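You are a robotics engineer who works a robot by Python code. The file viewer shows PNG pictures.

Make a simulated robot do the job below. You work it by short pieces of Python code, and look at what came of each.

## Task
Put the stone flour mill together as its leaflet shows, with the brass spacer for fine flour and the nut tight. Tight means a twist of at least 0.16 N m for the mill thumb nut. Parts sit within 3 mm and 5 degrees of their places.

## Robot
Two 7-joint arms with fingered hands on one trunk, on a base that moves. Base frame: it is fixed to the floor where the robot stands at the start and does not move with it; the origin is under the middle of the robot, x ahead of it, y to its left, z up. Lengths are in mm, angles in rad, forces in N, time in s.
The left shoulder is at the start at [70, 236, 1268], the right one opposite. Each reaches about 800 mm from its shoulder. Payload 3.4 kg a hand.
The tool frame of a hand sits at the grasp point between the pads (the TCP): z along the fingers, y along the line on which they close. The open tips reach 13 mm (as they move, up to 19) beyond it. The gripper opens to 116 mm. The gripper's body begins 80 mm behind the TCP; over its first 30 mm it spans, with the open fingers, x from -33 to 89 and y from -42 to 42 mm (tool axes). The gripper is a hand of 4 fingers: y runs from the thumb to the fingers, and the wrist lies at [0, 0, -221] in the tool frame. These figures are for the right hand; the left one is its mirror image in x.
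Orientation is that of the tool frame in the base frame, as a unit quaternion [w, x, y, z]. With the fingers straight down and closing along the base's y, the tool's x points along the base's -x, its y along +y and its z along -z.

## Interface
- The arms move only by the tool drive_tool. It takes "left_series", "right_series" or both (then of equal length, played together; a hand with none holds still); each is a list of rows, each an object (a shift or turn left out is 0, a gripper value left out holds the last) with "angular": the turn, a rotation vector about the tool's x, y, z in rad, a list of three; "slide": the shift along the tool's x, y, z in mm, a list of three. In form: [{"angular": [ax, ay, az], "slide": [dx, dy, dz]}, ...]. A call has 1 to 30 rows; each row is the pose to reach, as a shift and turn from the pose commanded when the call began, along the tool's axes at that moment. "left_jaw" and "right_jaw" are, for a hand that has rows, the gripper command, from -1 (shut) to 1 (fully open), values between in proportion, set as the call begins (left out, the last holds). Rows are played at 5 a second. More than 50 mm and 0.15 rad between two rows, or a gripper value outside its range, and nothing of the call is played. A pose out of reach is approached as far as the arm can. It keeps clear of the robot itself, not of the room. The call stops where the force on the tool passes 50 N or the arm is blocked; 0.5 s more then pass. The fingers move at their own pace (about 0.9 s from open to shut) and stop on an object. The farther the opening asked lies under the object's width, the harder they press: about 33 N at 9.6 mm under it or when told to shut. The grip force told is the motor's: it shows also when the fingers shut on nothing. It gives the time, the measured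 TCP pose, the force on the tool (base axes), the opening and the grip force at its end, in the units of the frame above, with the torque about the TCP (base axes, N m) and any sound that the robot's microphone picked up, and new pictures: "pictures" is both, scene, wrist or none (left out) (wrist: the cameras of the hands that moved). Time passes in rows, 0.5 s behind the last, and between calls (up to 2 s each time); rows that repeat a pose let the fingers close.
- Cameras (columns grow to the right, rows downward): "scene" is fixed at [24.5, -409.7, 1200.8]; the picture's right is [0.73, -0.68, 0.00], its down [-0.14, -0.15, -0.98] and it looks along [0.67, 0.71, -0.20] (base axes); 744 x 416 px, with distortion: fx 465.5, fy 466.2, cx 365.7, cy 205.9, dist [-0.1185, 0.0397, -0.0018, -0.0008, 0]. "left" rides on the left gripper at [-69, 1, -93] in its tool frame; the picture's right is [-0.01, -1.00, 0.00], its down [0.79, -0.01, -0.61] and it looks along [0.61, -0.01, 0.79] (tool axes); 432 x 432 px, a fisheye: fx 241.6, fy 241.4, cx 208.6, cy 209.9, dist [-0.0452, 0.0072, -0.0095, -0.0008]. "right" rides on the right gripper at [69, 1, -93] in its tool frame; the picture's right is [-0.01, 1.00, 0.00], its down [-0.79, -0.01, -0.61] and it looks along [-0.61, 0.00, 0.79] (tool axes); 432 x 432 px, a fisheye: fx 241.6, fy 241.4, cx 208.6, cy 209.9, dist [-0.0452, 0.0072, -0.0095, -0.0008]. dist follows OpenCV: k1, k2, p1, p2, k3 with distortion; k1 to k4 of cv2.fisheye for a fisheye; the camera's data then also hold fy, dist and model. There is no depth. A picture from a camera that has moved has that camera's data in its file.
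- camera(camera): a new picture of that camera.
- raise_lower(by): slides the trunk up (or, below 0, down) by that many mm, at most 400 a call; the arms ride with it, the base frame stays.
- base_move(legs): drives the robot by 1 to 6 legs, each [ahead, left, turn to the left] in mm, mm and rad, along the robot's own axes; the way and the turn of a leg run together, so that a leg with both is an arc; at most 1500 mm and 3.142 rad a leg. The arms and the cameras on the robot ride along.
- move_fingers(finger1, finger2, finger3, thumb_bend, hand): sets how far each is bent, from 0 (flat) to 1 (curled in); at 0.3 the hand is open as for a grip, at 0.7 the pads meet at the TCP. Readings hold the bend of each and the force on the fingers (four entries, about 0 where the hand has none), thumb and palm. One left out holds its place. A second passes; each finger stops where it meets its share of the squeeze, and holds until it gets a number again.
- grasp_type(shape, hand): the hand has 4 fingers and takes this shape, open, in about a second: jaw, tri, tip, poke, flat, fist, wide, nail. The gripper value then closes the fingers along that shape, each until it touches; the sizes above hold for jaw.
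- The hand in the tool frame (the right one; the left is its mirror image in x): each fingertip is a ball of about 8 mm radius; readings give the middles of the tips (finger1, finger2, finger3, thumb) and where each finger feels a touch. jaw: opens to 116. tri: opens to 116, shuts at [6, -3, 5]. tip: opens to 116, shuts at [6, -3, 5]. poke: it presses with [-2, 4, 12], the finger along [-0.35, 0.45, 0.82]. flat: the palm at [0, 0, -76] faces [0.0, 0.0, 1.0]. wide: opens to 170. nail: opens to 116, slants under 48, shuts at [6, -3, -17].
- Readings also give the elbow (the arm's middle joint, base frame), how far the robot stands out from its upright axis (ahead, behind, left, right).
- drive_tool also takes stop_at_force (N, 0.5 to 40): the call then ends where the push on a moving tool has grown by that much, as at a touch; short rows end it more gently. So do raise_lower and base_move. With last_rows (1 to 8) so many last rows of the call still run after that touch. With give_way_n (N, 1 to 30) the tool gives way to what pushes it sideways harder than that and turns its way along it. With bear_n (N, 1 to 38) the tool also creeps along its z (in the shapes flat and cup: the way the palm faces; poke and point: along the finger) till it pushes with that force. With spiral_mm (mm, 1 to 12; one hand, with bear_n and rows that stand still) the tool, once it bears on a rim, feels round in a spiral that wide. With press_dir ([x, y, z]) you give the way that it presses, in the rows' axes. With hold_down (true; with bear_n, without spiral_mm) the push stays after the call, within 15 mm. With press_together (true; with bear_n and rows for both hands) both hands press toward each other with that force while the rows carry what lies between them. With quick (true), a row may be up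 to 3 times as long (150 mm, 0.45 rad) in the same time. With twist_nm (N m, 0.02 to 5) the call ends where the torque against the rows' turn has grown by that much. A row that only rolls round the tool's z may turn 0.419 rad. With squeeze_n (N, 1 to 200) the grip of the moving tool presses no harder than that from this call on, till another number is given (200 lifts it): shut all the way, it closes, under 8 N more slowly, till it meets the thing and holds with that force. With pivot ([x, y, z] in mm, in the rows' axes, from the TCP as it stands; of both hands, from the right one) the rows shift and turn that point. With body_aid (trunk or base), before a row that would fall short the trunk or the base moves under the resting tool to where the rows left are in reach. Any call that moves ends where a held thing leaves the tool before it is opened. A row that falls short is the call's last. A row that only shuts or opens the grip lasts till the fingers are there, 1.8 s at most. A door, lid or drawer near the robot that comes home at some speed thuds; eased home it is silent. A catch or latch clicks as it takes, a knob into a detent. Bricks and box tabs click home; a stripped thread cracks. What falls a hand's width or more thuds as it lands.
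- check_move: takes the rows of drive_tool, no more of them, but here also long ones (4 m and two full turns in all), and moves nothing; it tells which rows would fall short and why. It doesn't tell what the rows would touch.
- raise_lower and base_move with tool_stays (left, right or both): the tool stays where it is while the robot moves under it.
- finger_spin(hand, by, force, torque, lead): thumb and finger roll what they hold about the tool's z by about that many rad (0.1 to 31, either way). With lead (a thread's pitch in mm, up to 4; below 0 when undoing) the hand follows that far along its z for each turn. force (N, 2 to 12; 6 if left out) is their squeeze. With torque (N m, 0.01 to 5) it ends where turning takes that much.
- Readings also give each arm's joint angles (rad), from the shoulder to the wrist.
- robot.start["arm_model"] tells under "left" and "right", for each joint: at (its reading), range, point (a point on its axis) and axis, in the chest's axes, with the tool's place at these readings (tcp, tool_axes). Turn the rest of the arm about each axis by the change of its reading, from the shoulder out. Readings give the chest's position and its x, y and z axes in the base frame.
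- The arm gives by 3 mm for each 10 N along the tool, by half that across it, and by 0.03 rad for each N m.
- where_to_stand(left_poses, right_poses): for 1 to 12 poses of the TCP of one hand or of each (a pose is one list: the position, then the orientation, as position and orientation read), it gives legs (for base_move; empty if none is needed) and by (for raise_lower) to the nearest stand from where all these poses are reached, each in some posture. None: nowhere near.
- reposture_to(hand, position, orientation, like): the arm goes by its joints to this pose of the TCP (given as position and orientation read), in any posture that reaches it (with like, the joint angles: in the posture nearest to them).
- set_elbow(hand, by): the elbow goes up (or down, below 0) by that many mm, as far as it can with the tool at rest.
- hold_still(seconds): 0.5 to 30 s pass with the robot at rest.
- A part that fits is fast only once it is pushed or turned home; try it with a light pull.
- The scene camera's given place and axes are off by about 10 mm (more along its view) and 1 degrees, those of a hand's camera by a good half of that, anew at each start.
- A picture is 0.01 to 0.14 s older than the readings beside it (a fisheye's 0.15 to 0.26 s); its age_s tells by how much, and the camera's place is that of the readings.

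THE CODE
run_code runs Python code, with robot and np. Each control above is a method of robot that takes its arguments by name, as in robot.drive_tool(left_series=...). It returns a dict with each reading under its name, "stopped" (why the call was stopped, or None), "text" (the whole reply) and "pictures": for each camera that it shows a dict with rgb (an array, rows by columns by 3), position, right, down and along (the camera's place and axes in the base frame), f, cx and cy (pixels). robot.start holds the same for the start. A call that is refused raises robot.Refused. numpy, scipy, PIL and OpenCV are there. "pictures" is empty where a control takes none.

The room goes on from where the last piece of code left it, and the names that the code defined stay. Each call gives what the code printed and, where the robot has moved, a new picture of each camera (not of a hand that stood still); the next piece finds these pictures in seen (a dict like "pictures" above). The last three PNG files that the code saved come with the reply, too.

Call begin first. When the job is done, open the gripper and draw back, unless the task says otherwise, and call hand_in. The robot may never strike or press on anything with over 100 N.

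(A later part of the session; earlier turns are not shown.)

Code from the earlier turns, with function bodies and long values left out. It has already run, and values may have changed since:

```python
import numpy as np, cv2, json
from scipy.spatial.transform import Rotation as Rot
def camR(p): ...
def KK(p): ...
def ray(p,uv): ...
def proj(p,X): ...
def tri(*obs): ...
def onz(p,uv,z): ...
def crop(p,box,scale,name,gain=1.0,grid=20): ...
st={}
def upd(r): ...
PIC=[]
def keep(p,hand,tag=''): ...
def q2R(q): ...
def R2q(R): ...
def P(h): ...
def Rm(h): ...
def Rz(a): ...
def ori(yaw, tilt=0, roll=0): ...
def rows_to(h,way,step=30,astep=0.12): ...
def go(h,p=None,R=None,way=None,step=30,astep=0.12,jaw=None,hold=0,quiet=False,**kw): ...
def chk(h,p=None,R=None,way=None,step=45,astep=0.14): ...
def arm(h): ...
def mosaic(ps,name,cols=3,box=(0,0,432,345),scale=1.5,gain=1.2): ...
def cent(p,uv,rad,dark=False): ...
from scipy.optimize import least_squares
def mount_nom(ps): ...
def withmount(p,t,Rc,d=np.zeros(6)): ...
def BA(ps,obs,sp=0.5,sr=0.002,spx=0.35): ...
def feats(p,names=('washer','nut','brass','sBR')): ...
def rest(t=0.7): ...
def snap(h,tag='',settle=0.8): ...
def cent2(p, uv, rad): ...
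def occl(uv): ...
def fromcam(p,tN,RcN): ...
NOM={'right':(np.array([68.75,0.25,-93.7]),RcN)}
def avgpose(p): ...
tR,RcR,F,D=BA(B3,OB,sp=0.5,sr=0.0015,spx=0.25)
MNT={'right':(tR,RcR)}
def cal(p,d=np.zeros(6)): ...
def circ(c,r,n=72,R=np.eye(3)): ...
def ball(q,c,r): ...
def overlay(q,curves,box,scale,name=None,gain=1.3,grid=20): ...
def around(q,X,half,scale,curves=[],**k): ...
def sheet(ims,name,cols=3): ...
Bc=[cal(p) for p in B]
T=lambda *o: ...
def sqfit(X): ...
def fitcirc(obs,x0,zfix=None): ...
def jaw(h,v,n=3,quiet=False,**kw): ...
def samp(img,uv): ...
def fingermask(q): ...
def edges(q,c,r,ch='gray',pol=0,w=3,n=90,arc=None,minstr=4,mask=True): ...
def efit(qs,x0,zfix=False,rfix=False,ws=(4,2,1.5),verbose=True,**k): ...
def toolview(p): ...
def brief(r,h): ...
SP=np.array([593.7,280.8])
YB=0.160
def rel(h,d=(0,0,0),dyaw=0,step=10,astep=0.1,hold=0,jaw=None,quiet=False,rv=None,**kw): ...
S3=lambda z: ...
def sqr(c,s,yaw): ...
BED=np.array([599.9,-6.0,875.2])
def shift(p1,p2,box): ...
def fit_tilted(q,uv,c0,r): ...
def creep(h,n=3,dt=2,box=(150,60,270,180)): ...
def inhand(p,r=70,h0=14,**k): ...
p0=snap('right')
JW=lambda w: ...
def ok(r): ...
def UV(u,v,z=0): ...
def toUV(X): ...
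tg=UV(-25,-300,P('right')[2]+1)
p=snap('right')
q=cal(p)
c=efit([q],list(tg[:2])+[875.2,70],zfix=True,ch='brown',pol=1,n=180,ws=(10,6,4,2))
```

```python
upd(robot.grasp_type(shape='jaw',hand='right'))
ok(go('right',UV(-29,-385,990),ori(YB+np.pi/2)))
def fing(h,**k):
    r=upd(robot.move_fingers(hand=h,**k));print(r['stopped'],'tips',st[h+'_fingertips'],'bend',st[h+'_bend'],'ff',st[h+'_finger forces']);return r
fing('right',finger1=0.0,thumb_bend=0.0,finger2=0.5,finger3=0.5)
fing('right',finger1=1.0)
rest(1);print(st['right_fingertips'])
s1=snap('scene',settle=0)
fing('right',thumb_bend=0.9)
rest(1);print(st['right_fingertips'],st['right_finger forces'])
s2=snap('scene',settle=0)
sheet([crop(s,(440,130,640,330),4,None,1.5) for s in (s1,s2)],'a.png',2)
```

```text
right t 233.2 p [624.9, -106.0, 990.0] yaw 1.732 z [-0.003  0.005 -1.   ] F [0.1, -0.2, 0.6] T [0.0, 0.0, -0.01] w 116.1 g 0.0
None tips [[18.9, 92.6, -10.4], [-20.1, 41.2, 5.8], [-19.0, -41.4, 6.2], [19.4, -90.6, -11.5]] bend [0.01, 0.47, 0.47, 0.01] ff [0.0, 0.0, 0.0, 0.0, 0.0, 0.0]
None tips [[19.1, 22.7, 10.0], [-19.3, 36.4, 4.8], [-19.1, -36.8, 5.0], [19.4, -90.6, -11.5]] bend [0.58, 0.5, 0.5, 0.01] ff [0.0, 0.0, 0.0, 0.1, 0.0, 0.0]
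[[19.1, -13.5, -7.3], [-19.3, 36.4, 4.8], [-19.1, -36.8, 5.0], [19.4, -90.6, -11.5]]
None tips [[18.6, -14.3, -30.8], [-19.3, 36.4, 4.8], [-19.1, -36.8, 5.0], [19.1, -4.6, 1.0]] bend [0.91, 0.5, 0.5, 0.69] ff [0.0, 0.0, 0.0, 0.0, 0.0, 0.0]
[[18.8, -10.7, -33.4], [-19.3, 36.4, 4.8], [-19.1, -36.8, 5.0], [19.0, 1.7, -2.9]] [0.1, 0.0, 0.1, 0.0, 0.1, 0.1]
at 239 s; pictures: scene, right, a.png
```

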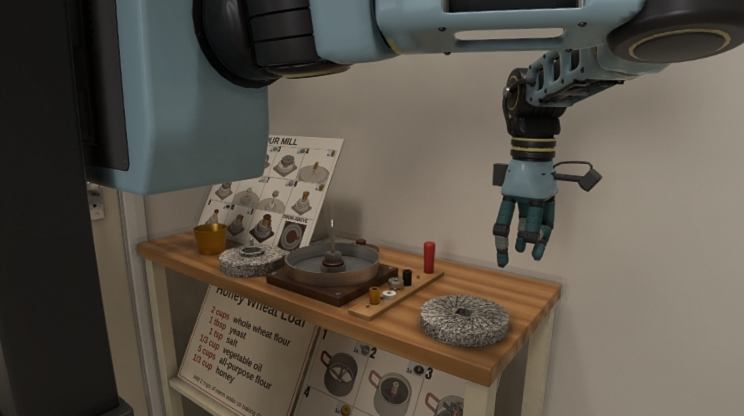

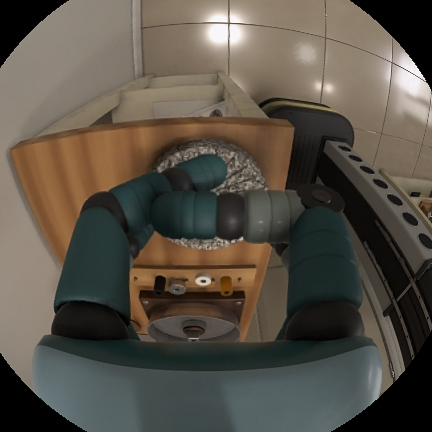

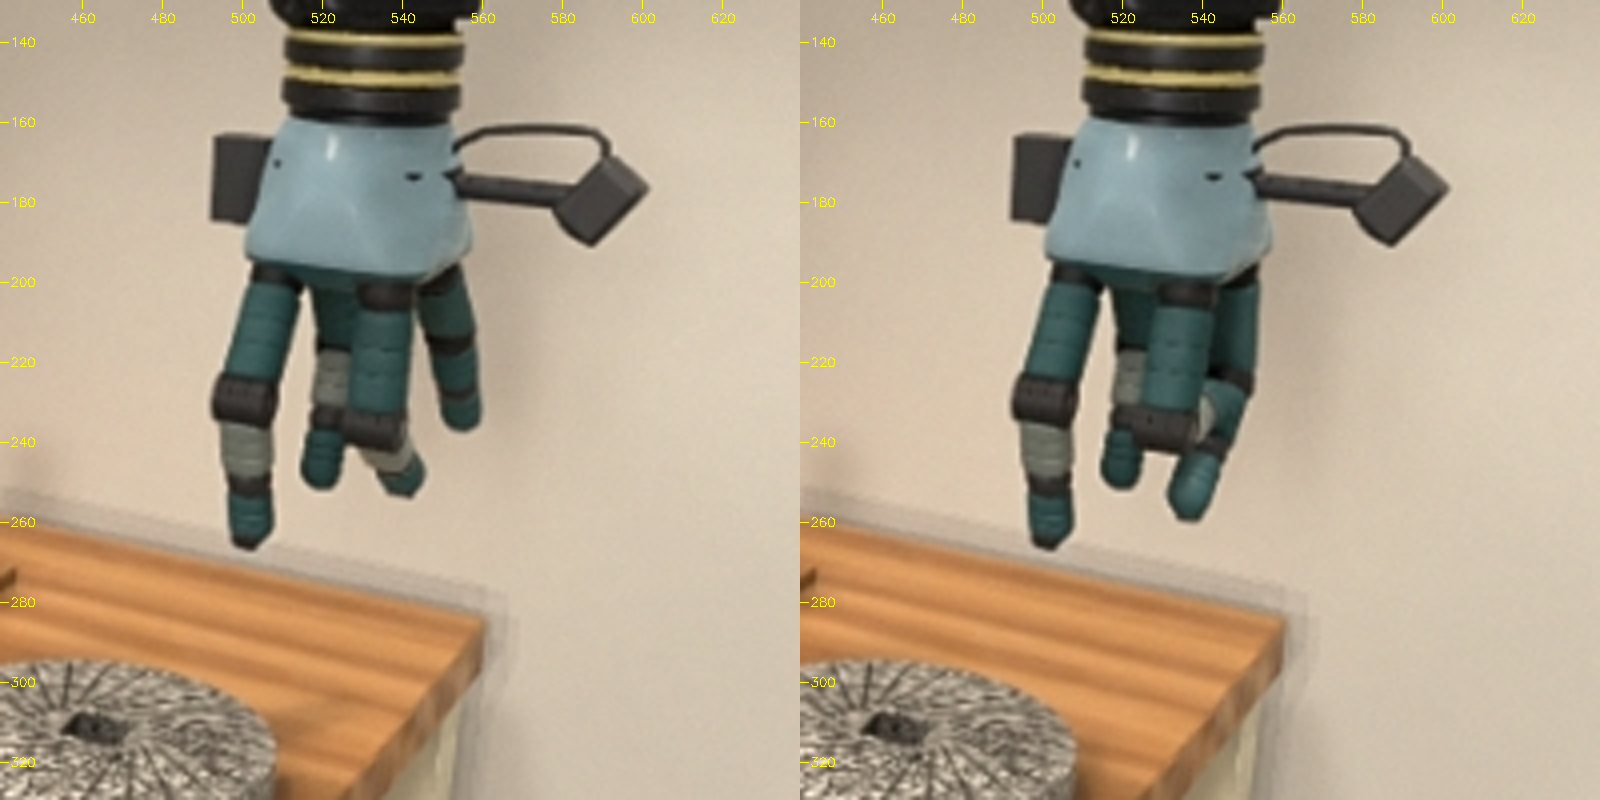

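```python
jaw('right',1,6,quiet=True)
L=[]
poses=[(UV(-60,340,1020),ori(YB+3.14,0.0)),(UV(-50,230,1000),ori(YB+3.14,0.1)),(UV(-40,60,1060),ori(YB+3.14,0.1)),(UV(-20,-60,1050),ori(YB+2.4,0.1)),(UV(0,-80,1040),ori(YB+1.57,0.3)),(UV(-30,-40,1060),ori(YB+0.8,0.2)),(UV(-30,-20,1070),ori(YB,0.3)),(UV(0,20,1060),ori(YB+1.57,0.0)),(UV(-50,170,1010),ori(YB+1.57,0.2)),(UV(-50,290,1010),ori(YB+1.57,0.1))]
for p_,R_ in poses:
    r=robot.check_move(left_series=rows_to('left',[(p_,R_)],45,0.14))
    if 'every row is in reach' not in r['text']: print(r['text']);continue
    ok(go('left',p_,R_,quiet=True));arm('left')
    L.append(snap('left'))
mosaic(L,'a.png',cols=4,scale=1.1)
```

```text
left [-0.126, 2.073, -0.255, 2.072, -1.265, 1.016, 1.97] elbow [217.6, 644.5, 1394.7] chest [173.4, 153.0, 1273.5] out [490.0, 263.0, 552.0, 560.0]
left [-0.621, 2.255, 0.25, 2.089, -1.18, 0.984, 2.262] elbow [306.4, 616.6, 1400.4] chest [173.5, 152.4, 1273.5] out [490.0, 263.0, 521.0, 561.0]
left [-0.902, 2.559, 0.85, 2.012, -1.063, 1.133, 2.676] elbow [388.1, 554.6, 1410.5] chest [174.9, 151.3, 1274.1] out [490.0, 263.0, 441.0, 562.0]
left hand would fall short: row 2, 3, 4, 5, 6 (row 2: joint 1, 2 at its end (1 is at the shoulder); short by 11.0 mm and 0.07 rad; another posture of the arm reaches the last pose; with body_aid the robot looks for a place from which the rows are in reach)
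left fingertips at the last pose, as now bent (base frame): [[531.0, 174.0, 1048.0], [562.0, 153.0, 1044.0], [635.0, 263.0, 1044.0], [604.0, 284.0, 1048.0]]
left hand would fall short: row 2, 3, 4, 5, 6, 7, 8, 9, 10, 11, 12 (row 2: joint 1, 2 at its end (1 is at the shoulder); short by 4.0 mm and 0.035 rad; another posture of the arm reaches the last pose; with body_aid the robot looks for a place from which the rows are in reach)
left fingertips at the last pose, as now bent (base frame): [[538.0, 211.0, 1042.0], [544.0, 175.0, 1030.0], [674.0, 195.0, 1030.0], [669.0, 231.0, 1042.0]]
left hand would fall short: row 4, 5, 6, 7, 8, 9, 10, 11, 12, 13, 14, 15, 16, 17 (row 4: joint 1, 2 at its end (1 is at the shoulder); short by 4.0 mm and 0.07 rad; another posture of the arm reaches the last pose; with body_aid the robot looks for a place from which the rows are in reach)
left fingertips at the last pose, as now bent (base frame): [[528.0, 290.0, 1060.0], [507.0, 260.0, 1052.0], [614.0, 184.0, 1052.0], [636.0, 214.0, 1060.0]]
left hand would fall short: row 4, 5, 6, 7, 8, 9, 10, 11, 12, 13, 14, 15, 16, 17, 18, 19, 20, 21, 22, 23 (row 4: joint 2, 7 at its end (1 is at the shoulder); short by 5.0 mm and 0.14 rad; another posture of the arm reaches the last pose; with body_aid the robot looks for a place from which the rows are in reach)
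left fingertips at the last pose, as now bent (base frame): [[577.0, 324.0, 1072.0], [541.0, 318.0, 1061.0], [561.0, 188.0, 1060.0], [597.0, 194.0, 1072.0]]
left hand would fall short: row 9, 10, 11, 12 (row 9: joint 1, 2 at its end (1 is at the shoulder); short by 4.0 mm and 0.07 rad; another posture of the arm reaches the last pose; with body_aid the robot looks for a place from which the rows are in reach)
left fingertips at the last pose, as now bent (base frame): [[523.0, 309.0, 1056.0], [529.0, 271.0, 1056.0], [659.0, 292.0, 1056.0], [653.0, 329.0, 1056.0]]
left [-0.944, 2.311, 0.731, 2.18, -1.487, 1.251, 1.183] elbow [354.9, 606.5, 1372.2] chest [174.1, 152.7, 1271.9] out [490.0, 263.0, 499.0, 561.0]
left [-0.611, 1.799, 0.393, 2.15, -1.618, 1.337, 0.724] elbow [235.1, 664.6, 1316.1] chest [174.1, 150.3, 1273.7] out [491.0, 263.0, 572.0, 561.0]
at 256 s; pictures: scene, right, left, a.png
```

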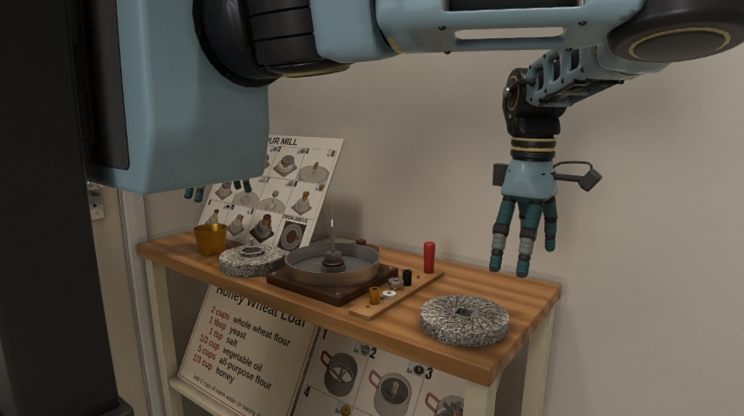

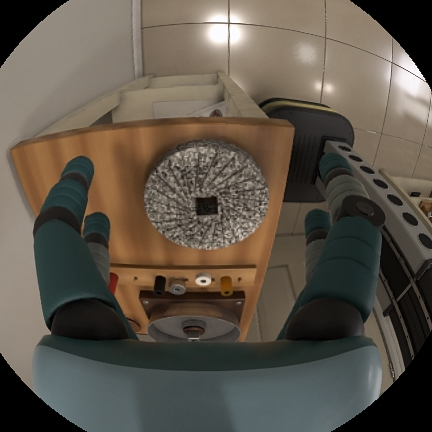

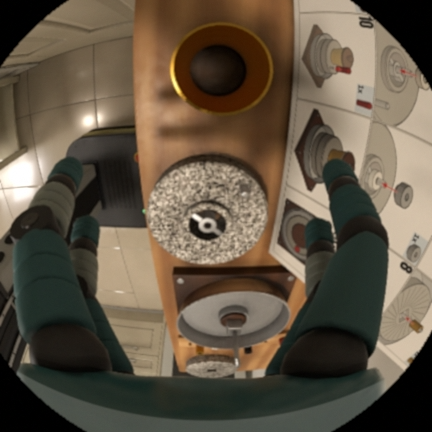

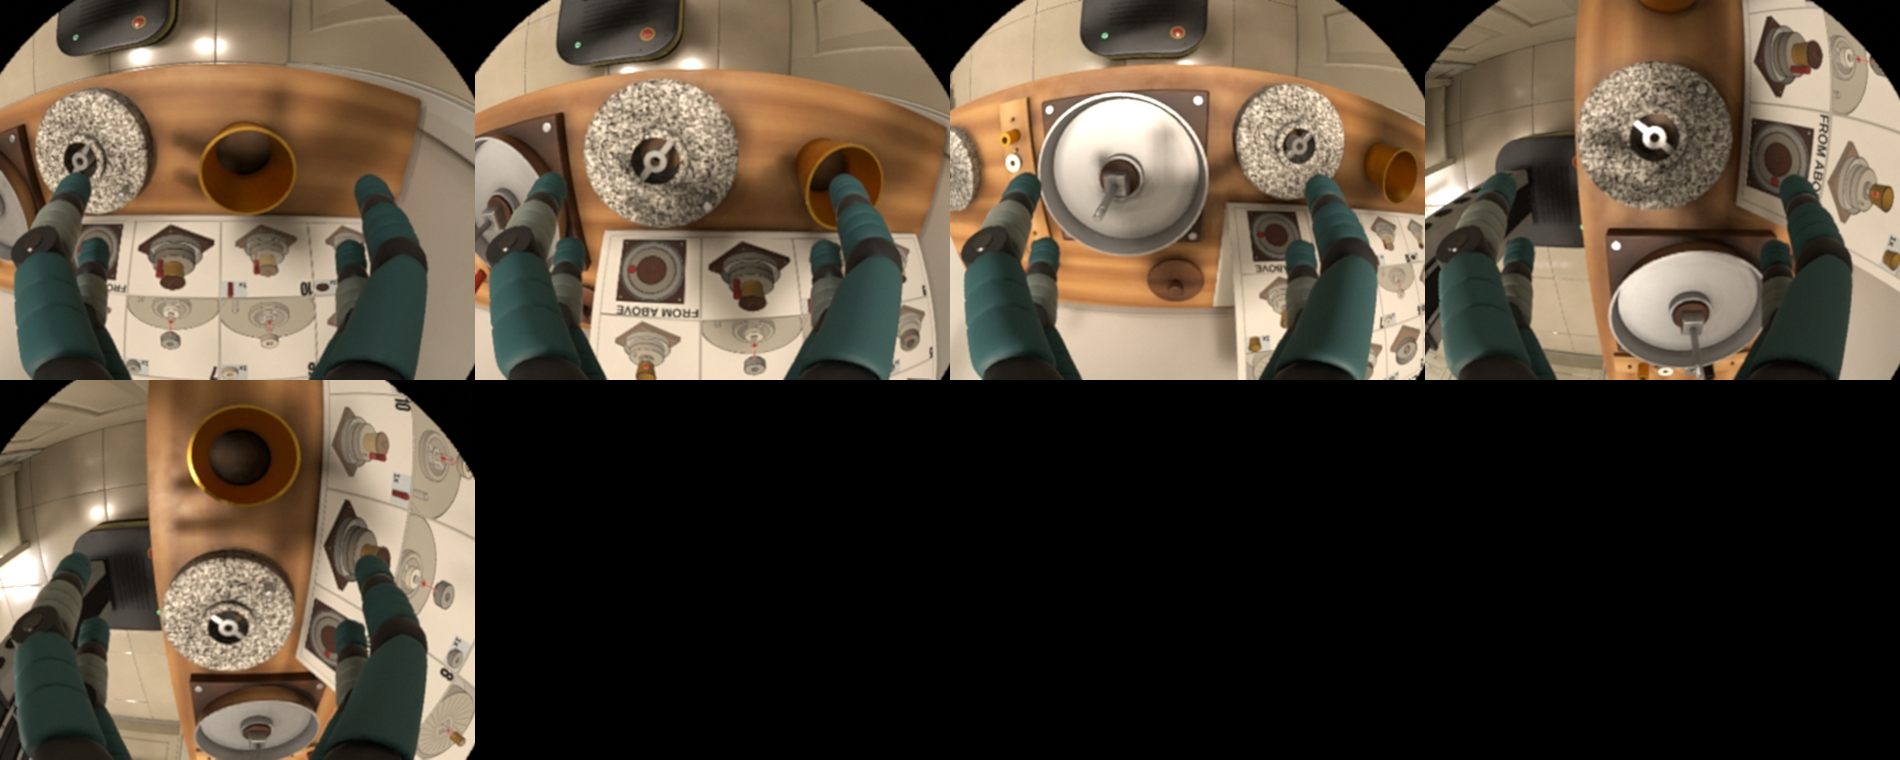

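```python
ok(go('left',UV(-60,230,1270),ori(YB+1.57)));arm('left')
try:
    r=upd(robot.reposture_to(hand='left',position=UV(-50,150,1270).tolist(),orientation=R2q(ori(YB+1.57)),like=[2.2,0.6,-2.1,1.9,-1.0,1.5,1.0]))
    brief(r,'left');arm('left')
except robot.Refused as e: print('refused',e)
```

```text
left t 258.4 p [498.7, 497.1, 1270.0] yaw 1.731 z [-0.003  0.003 -1.   ] F [0.0, -0.9, 0.5] T [-0.01, 0.02, -0.01] w 115.9 g 0.2
left [-0.264, 2.077, 0.77, 1.929, -0.939, 1.785, 0.71] elbow [235.9, 629.3, 1412.2] chest [173.5, 151.3, 1271.2] out [490.0, 263.0, 541.0, 562.0]
left t 262.7 p [520.8, 422.2, 1270.2] yaw 1.731 z [ 0.    -0.003 -1.   ] F [-0.7, 0.2, -0.3] T [-0.01, -0.01, 0.01] w 115.9 g 0.1
left [2.51, 0.941, -1.95, 1.909, -0.941, 1.777, 0.953] elbow [296.6, 611.9, 1413.7] chest [173.8, 151.4, 1271.2] out [490.0, 263.0, 513.0, 562.0]
at 263 s; pictures: scene, left
```

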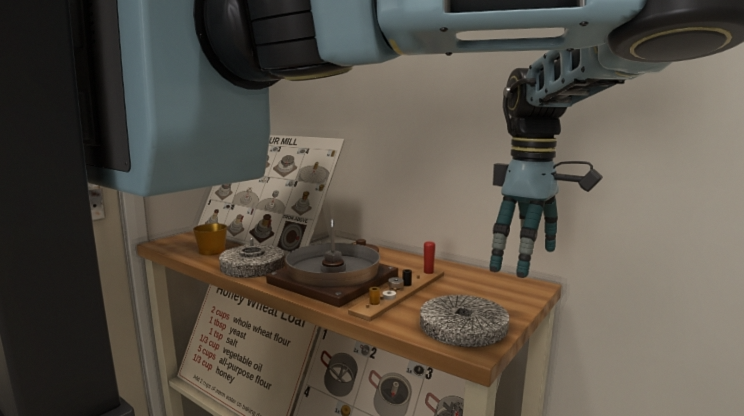

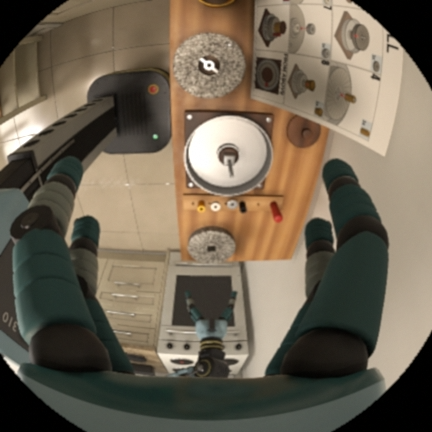

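```python
poses=[(UV(0,20,1060),ori(YB+1.57,0.0)),(UV(-20,-60,1050),ori(YB+2.4,0.1)),(UV(-20,-90,1040),ori(YB+3.1,0.2)),(UV(0,-100,1030),ori(YB+1.57,0.35)),(UV(-30,-60,1050),ori(YB+0.8,0.2)),(UV(-30,-60,1060),ori(YB,0.3)),(UV(-30,-200,1000),ori(YB+1.57,0.0))]
for p_,R_ in poses:
    r=robot.check_move(left_series=rows_to('left',[(p_,R_)],45,0.14))
    if 'every row is in reach' not in r['text']: print(r['text']);continue
    ok(go('left',p_,R_,quiet=True));arm('left')
    L.append(snap('left'))
mosaic(L[5:],'a.png',cols=4,scale=1.1)
```

```text
left [2.059, 0.501, -2.093, 1.862, -1.218, 1.211, 1.204] elbow [419.1, 536.1, 1379.2] chest [173.9, 149.5, 1274.5] out [512.0, 263.0, 414.0, 562.0]
left [2.059, 0.154, -2.11, 1.655, -1.023, 1.218, 2.082] elbow [452.7, 446.9, 1389.0] chest [174.0, 149.1, 1274.4] out [490.0, 263.0, 317.0, 562.0]
left [2.014, 0.056, -2.154, 1.477, -0.826, 1.206, 2.632] elbow [462.3, 421.0, 1378.3] chest [174.3, 150.4, 1273.6] out [517.0, 263.0, 301.0, 563.0]
left [1.894, -0.19, -2.072, 1.251, -1.157, 1.51, 1.302] elbow [470.1, 357.0, 1343.5] chest [174.3, 150.0, 1273.6] out [515.0, 263.0, 295.0, 563.0]
left [2.025, 0.168, -2.009, 1.834, -1.356, 1.281, 0.784] elbow [452.6, 448.6, 1384.9] chest [173.5, 150.3, 1274.6] out [490.0, 263.0, 318.0, 562.0]
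left [2.079, 0.291, -2.007, 2.047, -1.564, 1.147, 0.161] elbow [438.8, 483.2, 1395.1] chest [174.9, 150.4, 1273.0] out [491.0, 263.0, 353.0, 562.0]
left [1.78, -0.223, -1.965, 1.258, -1.225, 1.227, 1.401] elbow [474.4, 345.4, 1314.8] chest [173.1, 148.7, 1272.9] out [490.0, 263.0, 297.0, 563.0]
at 286 s; pictures: scene, left, a.png
```

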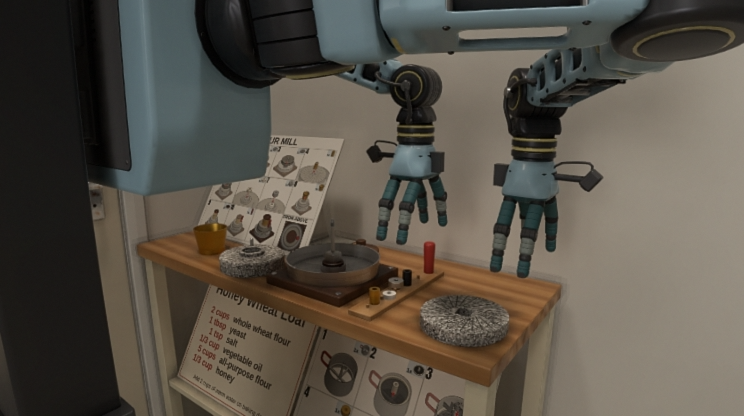

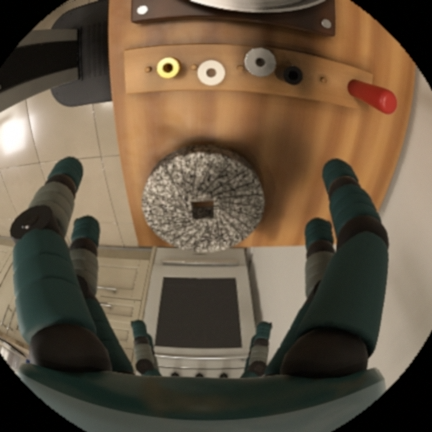

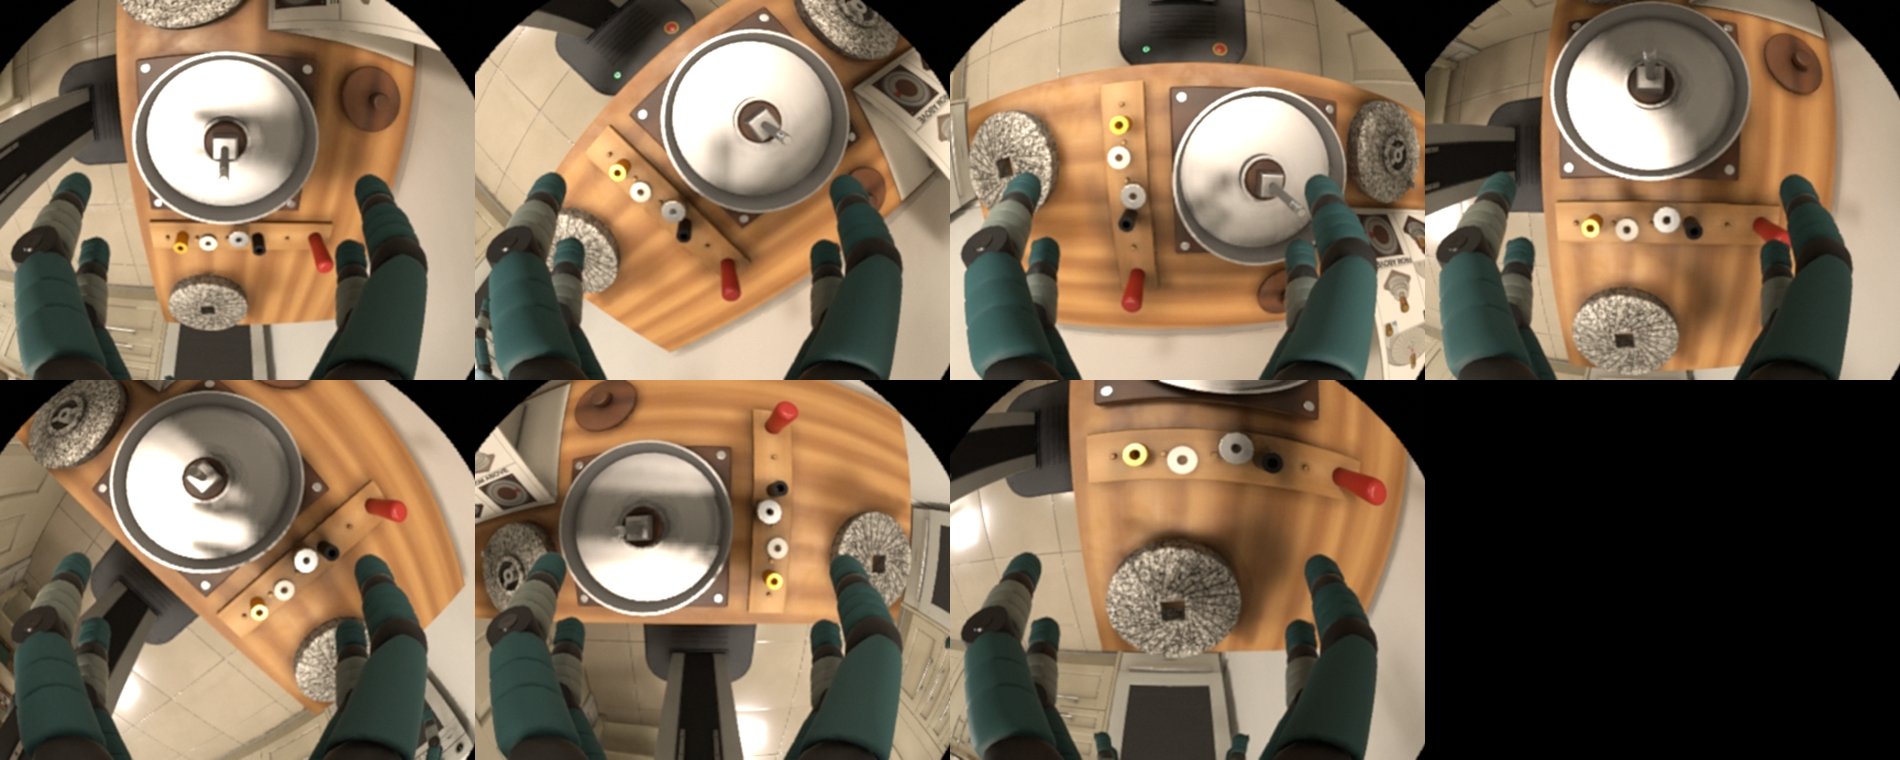

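```python
NOM['left']=mount_nom(L);print(NOM['left'][0])
MNT['left']=NOM['left']
L3=[avgpose(p) for p in L]
def hidden_by_pan(q,X):
    d=X-q['position'];Y=q['position']+d*(903-q['position'][2])/d[2];return np.linalg.norm(Y[:2]-SP)<101
def occlL(uv): return occl((417-uv[0]-12,uv[1])) or occl((uv[0]+12,uv[1]))or occl((uv[0]-8,uv[1]))
for it in range(2):
    OL=[]
    for i,p in enumerate(L):
        q=cal(p)
        for n in F:
            uv=proj(q,F[n])
            if occlL(uv) or hidden_by_pan(q,F[n]) or np.hypot(*(uv-[208,210]))>205:continue
            dist=np.linalg.norm(F[n]-q['position'])
            if dist>330:continue
            if n[0]=='s': c=cent2(p,uv,7.5*241/dist)
            elif it==0: continue
            else: c=cent(p,uv,6.0*241/dist,True)
            if c is None or not np.linalg.norm(c-uv)<(6 if it==0 else 2): continue
            OL.append((n,i,c))
    t0,Rc0=NOM['left']
    def resL(x):
        t=t0+x[:3];Rc=Rot.from_rotvec(x[3:6]).as_matrix()@Rc0;D=x[6:].reshape(-1,6)
        cams=[withmount(p,t,Rc,d) for p,d in zip(L3,D)]
        return np.r_[np.concatenate([(proj(cams[i],F[n])-uv)/0.3 for n,i,uv in OL]),(D/np.array([.5]*3+[.0015]*3)).ravel(),x[:3]/6,x[3:6]/0.012]
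    so=least_squares(resL,np.zeros(6+6*len(L)),loss='soft_l1',x_scale='jac');x=so.x
    MNT['left']=(t0+x[:3],Rot.from_rotvec(x[3:6]).as_matrix()@Rc0)
    print(len(OL),x[:6].round(4),np.sqrt(np.diag(np.linalg.inv(so.jac.T@so.jac)))[:6].round(4),(so.fun[:2*len(OL)]*.3).std())
print(x[6:].reshape(-1,6)[:,:3].round(1).T)
Lc=[cal(p) for p in L]
run=efit([Lc[i] for i in (0,1,2,3,4)]+[Bc[7]],[518,470,880,70],ch='brown',pol=1,ws=(10,6,3,2),n=120);print(toUV(run[:3]))
sheet([around(Lc[i],run[:3],80,4,[circ(run[:3],run[3])],gain=1.2) for i in (0,1,3,4)]+[around(Bc[7],run[:3],53,640/106,[circ(run[:3],run[3])])[:640,:640]],'a.png',3)
sheet([around(Lc[i],run[:3],32,10,gain=1.2,grid=10) for i in (0,1,2,3,4)]+[around(Bc[7],run[:3],32,10,grid=10)],'b.png',3)
```

```text
[-69.39066741   0.13466184 -93.74567186]
13 [ 2.0036 -3.5039  2.6392  0.0025  0.0003 -0.0063] [1.7977 1.7112 0.9587 0.0061 0.0064 0.0021] 0.12987727146903083
37 [ 2.5834 -3.4207  2.6304  0.0028 -0.0014 -0.0073] [0.8292 0.8576 0.4077 0.0029 0.0031 0.0012] 0.11885254668496792
[[-0.   0.3  0.8 -0.2  0.   0.1  0.2 -0.2  0.2  0.2  1.7  0.3]
 [-0.  -0.8 -0.3 -0.5 -0.  -0.8  0.2 -0.7  0.9  0.1 -0.5  0.3]
 [-0.   0.4 -0.1  0.2  0.  -0.1 -0.3  0.5 -0.4 -0.3  0.3 -0.1]]
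[518.68 466.98 878.41  70.6 ] mad 0.55 [98, 120, 96, 117, 114, 109]
[-44.4 195.8 878.4]
at 286 s; pictures: a.png, b.png
```

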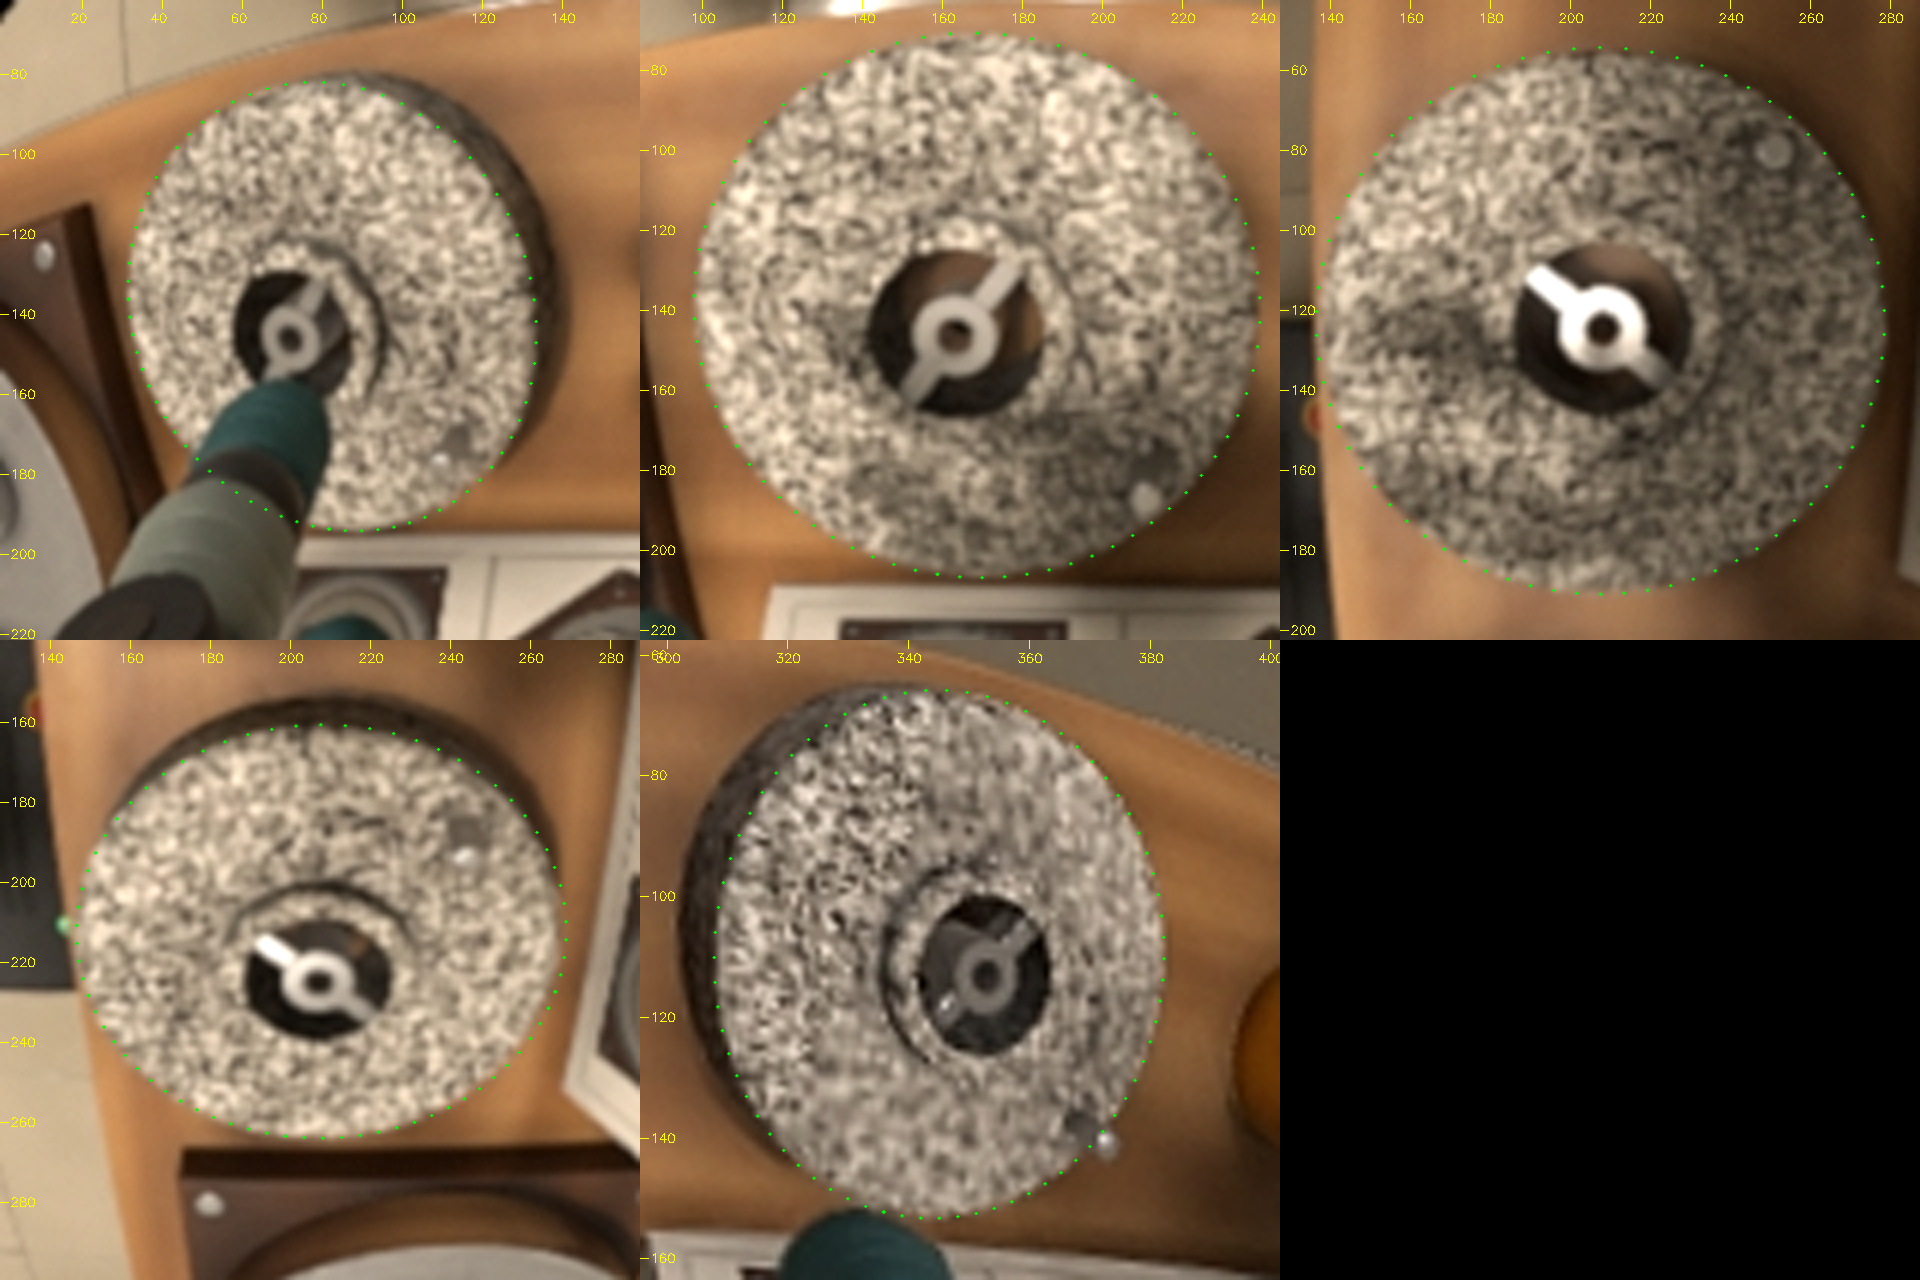

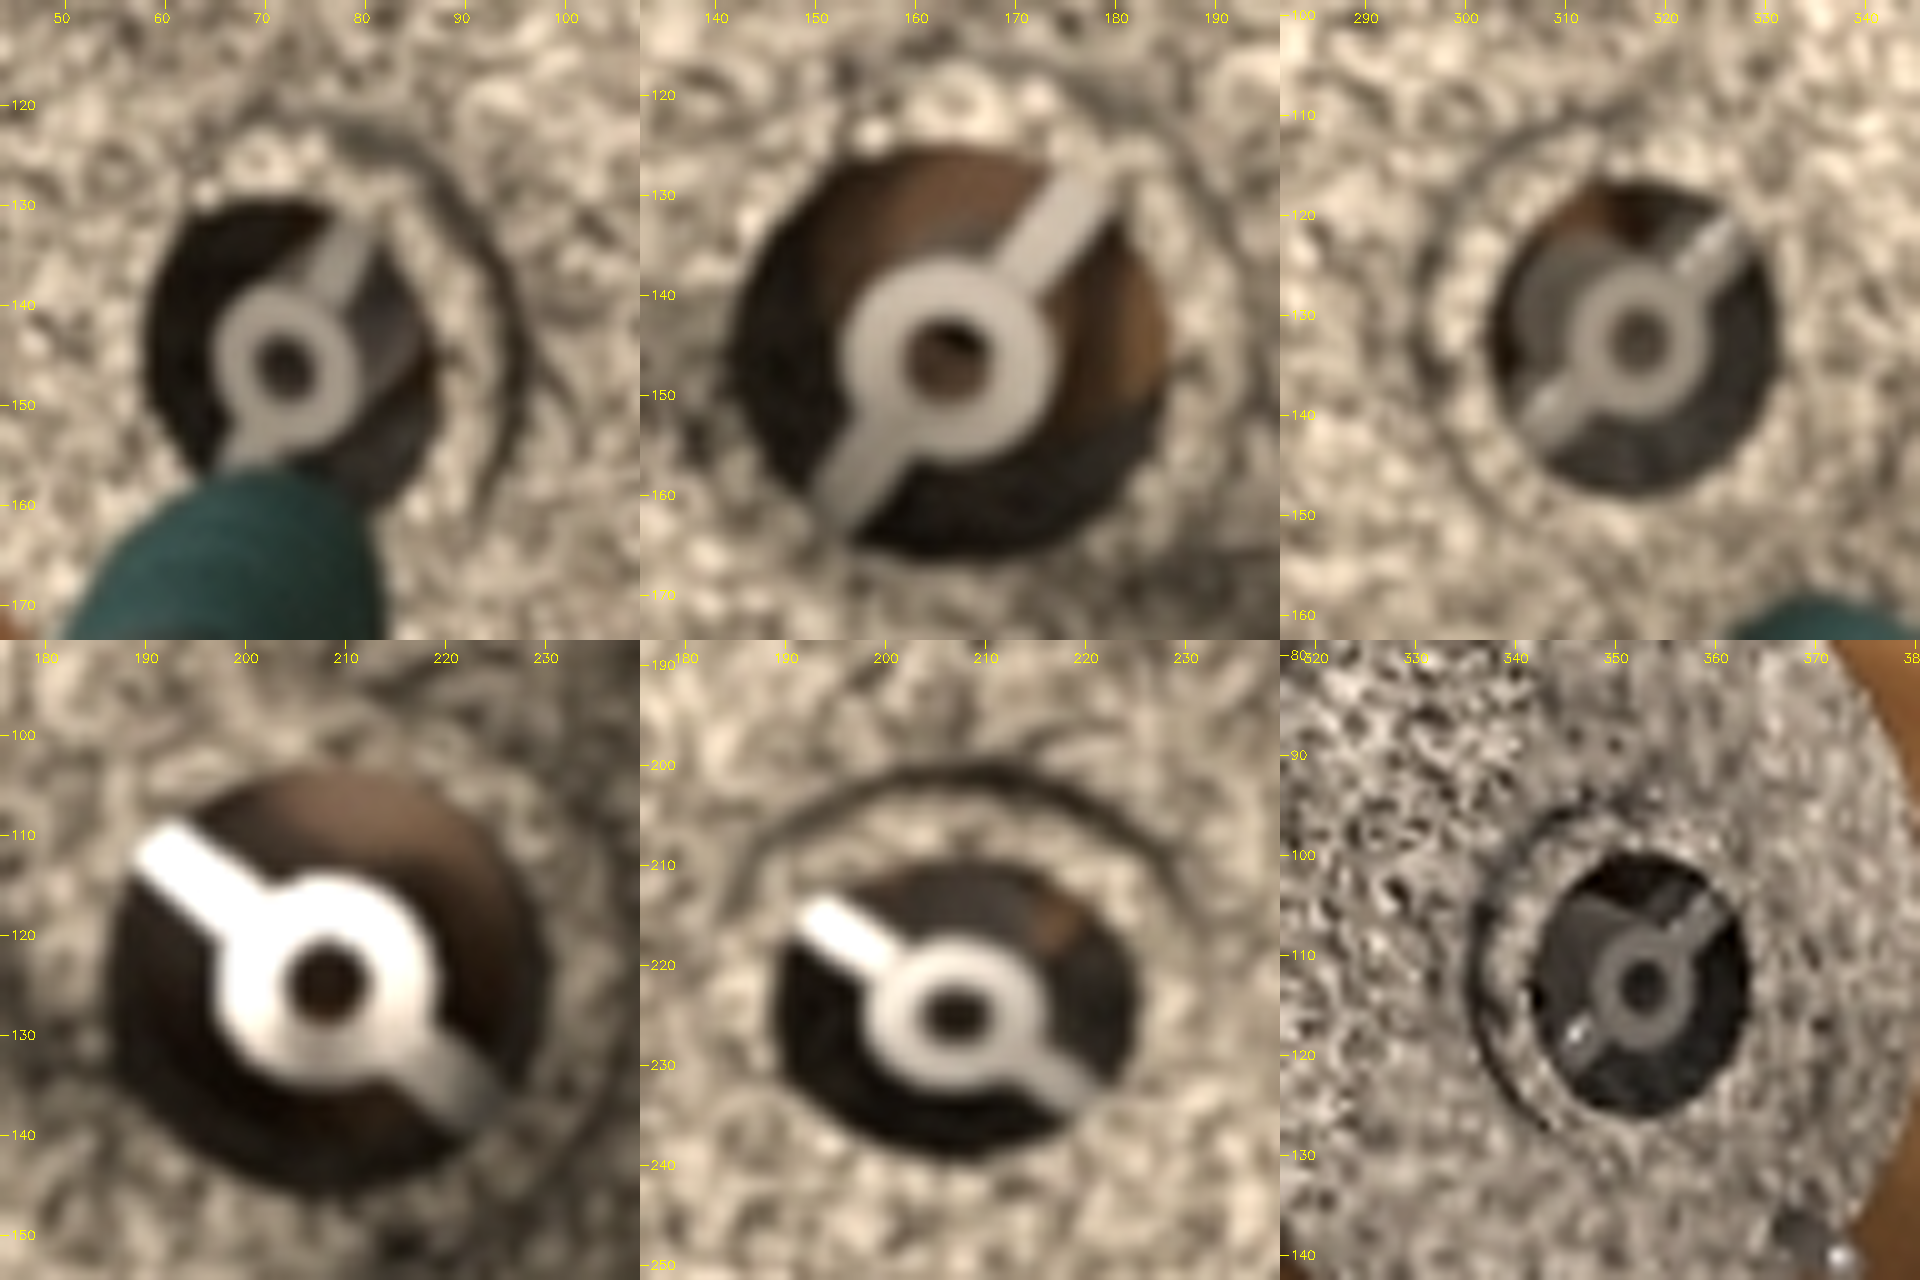

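```python
def sqedge(qs,c0,yaw0,side=24.6,zfix=True,sides=(0,1,2,3),pol=1):
    x=np.array([c0[0],c0[1],c0[2],yaw0,side])
    for w in (2.5,1.5,1.0):
        obs=[]
        for q in qs:
            img=q['rgb'].astype(np.float32).mean(2);img=np.log(img+20)
            for k in sides:
                a=x[3]+k*np.pi/2;n=np.array([np.cos(a),np.sin(a),0]);t=np.array([-n[1],n[0],0])
                for s0 in (-7,-3.5,0,3.5,7):
                    ss=s0+np.linspace(-2.5,2.5,11);tt=np.linspace(-w,w,31)
                    X=x[:3]+ss[:,None,None]*t+(x[4]/2+tt)[None,:,None]*n
                    v=samp(img,proj(q,X.reshape(-1,3)).reshape(11,31,2)).mean(0);g=np.gradient(v)*pol;j=g.argmax()
                    if 0<j<30: obs.append((q,k,proj(q,X[5,j])))
        def res(y):
            z=c0[2] if zfix else y[2];out=[]
            for q,k,uv in obs:
                a=y[3]+k*np.pi/2;out.append((onz(q,uv,z)[:2]-y[:2])@[np.cos(a),np.sin(a)]-y[4]/2)
            return np.r_[out,(y[2]-c0[2])*1e-3]
        so=least_squares(res,x,loss='cauchy',f_scale=0.2);x=so.x
    print('square',x.round(3),'mad %.2f'%np.median(np.abs(so.fun)),len(obs));return x
sq1=sqedge([q],c[:3],YB+0.03)
sq2=sqedge([Lc[-1]],c[:3],YB+0.03)
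BED=np.array([612.4,-17.7,875.2])
for h in('left','right'):
    fing(h,finger1=0.05,thumb_bend=0.05,finger2=0.5,finger3=0.5)
rest(1);print(st['left_fingertips'],st['right_fingertips'])
TAU=0.1
def pairpose(c,zc,gap=0,yaw=YB,r=78,half=37):
    out={}
    for h,sg in(('left',1),('right',-1)):
        R=ori(yaw+np.pi/2,-sg*TAU);vdir=Rz(yaw)[:,1]
        mid=np.r_[c[:2],zc]+sg*vdir*(np.sqrt(r*r-half*half)+gap)
        out[h]=(mid-R@np.array([sg*19,0,5.]),R)
    return out
def rows2(ways,step=30,astep=0.12):
    # ways: list of dicts hand->(p,R); equal row counts for both hands
    rows={h:[] for h in ways[0]};cur={h:(P(h),Rm(h)) for h in rows}
    for w in ways:
        n=max(1,*[int(np.ceil(max(np.linalg.norm(w[h][0]-cur[h][0])/step,np.linalg.norm(Rot.from_matrix(cur[h][1].T@w[h][1]).as_rotvec())/astep))) for h in rows])
        for h in rows:
            pc,Rc=cur[h];rv=Rot.from_matrix(Rc.T@w[h][1]).as_rotvec()
            for i in range(1,n+1):
                pi=pc+(w[h][0]-pc)*i/n;Ri=Rc@Rot.from_rotvec(rv*i/n).as_matrix()
                rows[h].append({'slide':(Rm(h).T@(pi-P(h))).tolist(),'angular':Rot.from_matrix(Rm(h).T@Ri).as_rotvec().tolist()})
            cur[h]=w[h]
    return {h+'_series':v for h,v in rows.items()}
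print(robot.check_move(**rows2([pairpose(BED,930,8),pairpose(BED,862,0),pairpose(BED,1010,0),pairpose(SP,1010,0),pairpose(SP,904,0)],45))['text'])
```

```text
Traceback (most recent call last):
  File "code42", line 22, in <module>
    sq1=sqedge([q],c[:3],YB+0.03)
  File "code42", line 3, in sqedge
    x=np.array([c0[0],c0[1],c0[2],yaw0,side])
                            ~~^^^
IndexError: index 2 is out of bounds for axis 0 with size 2
at 286 s; pictures: none, as the robot has not moved
```

```python
BED=np.array([612.4,-17.7,875.2])
qr=cal([p for p in PIC if p['hand']=='right'][-1])
sq1=sqedge([qr],BED,YB+0.03)
sq2=sqedge([Lc[-1]],BED,YB+0.03)
for h in('left','right'):
    fing(h,finger1=0.05,thumb_bend=0.05,finger2=0.5,finger3=0.5)
rest(1);print(st['left_fingertips'],st['right_fingertips'])
TAU=0.1
def pairpose(c,zc,gap=0,yaw=YB,r=78,half=37):
    out={}
    for h,sg in(('left',1),('right',-1)):
        R=ori(yaw+np.pi/2,-sg*TAU);vdir=Rz(yaw)[:,1]
        mid=np.r_[c[:2],zc]+sg*vdir*(np.sqrt(r*r-half*half)+gap)
        out[h]=(mid-R@np.array([sg*19,0,5.]),R)
    return out
def rows2(ways,step=30,astep=0.12):
    rows={h:[] for h in ways[0]};cur={h:(P(h),Rm(h)) for h in rows}
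    for w in ways:
        n=max(1,*[int(np.ceil(max(np.linalg.norm(w[h][0]-cur[h][0])/step,np.linalg.norm(Rot.from_matrix(cur[h][1].T@w[h][1]).as_rotvec())/astep))) for h in rows])
        for h in rows:
            pc,Rc=cur[h];rv=Rot.from_matrix(Rc.T@w[h][1]).as_rotvec()
            for i in range(1,n+1):
                pi=pc+(w[h][0]-pc)*i/n;Ri=Rc@Rot.from_rotvec(rv*i/n).as_matrix()
                rows[h].append({'slide':(Rm(h).T@(pi-P(h))).tolist(),'angular':Rot.from_matrix(Rm(h).T@Ri).as_rotvec().tolist()})
            cur[h]=w[h]
    return {h+'_series':v for h,v in rows.items()}
print(robot.check_move(**rows2([pairpose(BED,930,8),pairpose(BED,862,0),pairpose(BED,1010,0),pairpose(SP,1010,0),pairpose(SP,904,0)],45))['text'])
```

```text
square [612.398 -17.36  875.2     0.217  24.82 ] mad 0.15 20
square [611.998 -18.44  875.2     0.179  23.932] mad 0.04 19
None tips [[-19.5, 88.1, -7.6], [18.0, 39.9, 5.9], [18.6, -40.0, 5.9], [-19.3, -87.8, -7.7]] bend [0.06, 0.48, 0.48, 0.0] ff [0.1, 0.0, 0.0, 0.0, 0.0, 0.0]
None tips [[18.7, 88.0, -8.0], [-19.7, 37.3, 4.2], [-18.9, -36.5, 4.7], [19.3, -88.2, -8.0]] bend [0.06, 0.5, 0.5, 0.08] ff [0.1, 0.0, 0.0, 0.0, 0.0, 0.1]
[[-19.5, 88.1, -7.6], [18.8, 37.3, 5.1], [18.9, -36.6, 5.3], [-19.3, -87.8, -7.7]] [[18.7, 88.0, -8.0], [-19.7, 37.3, 4.2], [-18.9, -36.5, 4.7], [19.3, -88.2, -8.0]]
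every row is in reach
left fingertips at the last pose, as now bent (base frame): [[488.0, 372.0, 914.0], [545.0, 342.0, 905.0], [618.0, 354.0, 905.0], [662.0, 401.0, 914.0]]
right fingertips at the last pose, as now bent (base frame): [[524.0, 161.0, 913.0], [568.0, 207.0, 904.0], [641.0, 219.0, 904.0], [698.0, 188.0, 913.0]]
at 290 s; pictures: scene, right, left
```

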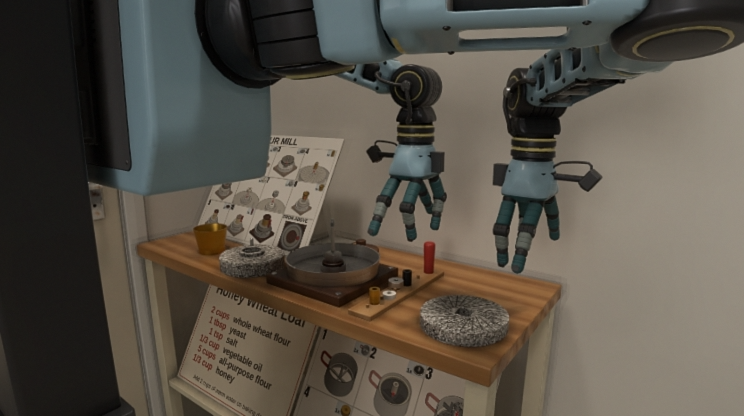

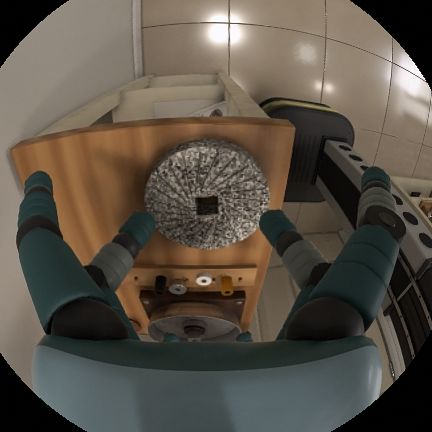

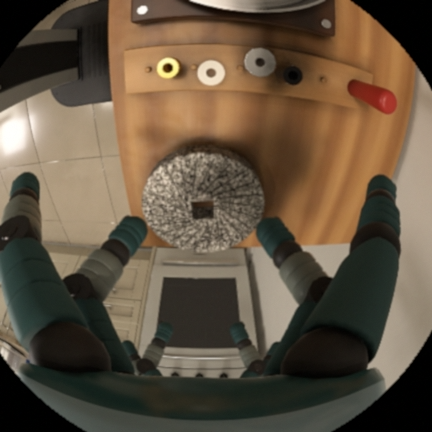

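```python
def b2(r):
    for h in('left','right'): 
        brief({'text':'','t':r.get('t'),**{k:v for k,v in r.items() if 'mean' in k}},h)
    known=('left_','right_','t:','trunk travel','robot x','stands out','chest ','at ','right joints allow','left joints allow')
    for l in r['text'].split('\n'):
        if not l.startswith(known): print('   >>',l)
    return r
def go2(ways,step=30,astep=0.12,**kw): return b2(upd(robot.drive_tool(**rows2(ways,step,astep),**kw)))
ok(go2([pairpose(BED,930,7,0.205)]))
ok(go2([pairpose(BED,862.5,7,0.205)],step=6,stop_at_force=5))
pl=snap('left');pr=snap('right',settle=0)
ql,qr=cal(pl),cal(pr)
sheet([overlay(q,[circ(BED,70),sqr(BED,24.4,0.205)],(60,150,360,350),3.2,gain=1.5) for q in(ql,qr)],'a.png',2)
```

```text
left t 291.1 p [591.8, 74.5, 933.4] yaw 1.782 z [ 0.016 -0.098 -0.995] F [-0.1, -0.6, -1.2] T [-0.01, -0.04, -0.02] w 161.2 g 0.0
   >> 
right t 291.1 p [630.0, -111.5, 933.2] yaw 1.776 z [-0.019  0.097 -0.995] F [-0.2, 0.9, -0.7] T [0.01, -0.05, -0.02] w 160.7 g 0.0
   >> 
left t 294.4 p [595.3, 76.3, 866.0] yaw 1.774 z [ 0.021 -0.097 -0.995] F [-0.3, 0.3, -1.5] T [-0.02, 0.01, -0.02] w 161.2 g 0.0
   >> 
right t 294.4 p [631.3, -109.8, 865.3] yaw 1.776 z [-0.019  0.097 -0.995] F [-0.1, -0.2, -0.5] T [0.0, -0.02, -0.01] w 160.7 g 0.0
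   >>
at 295 s; pictures: scene, right, left, a.png
```

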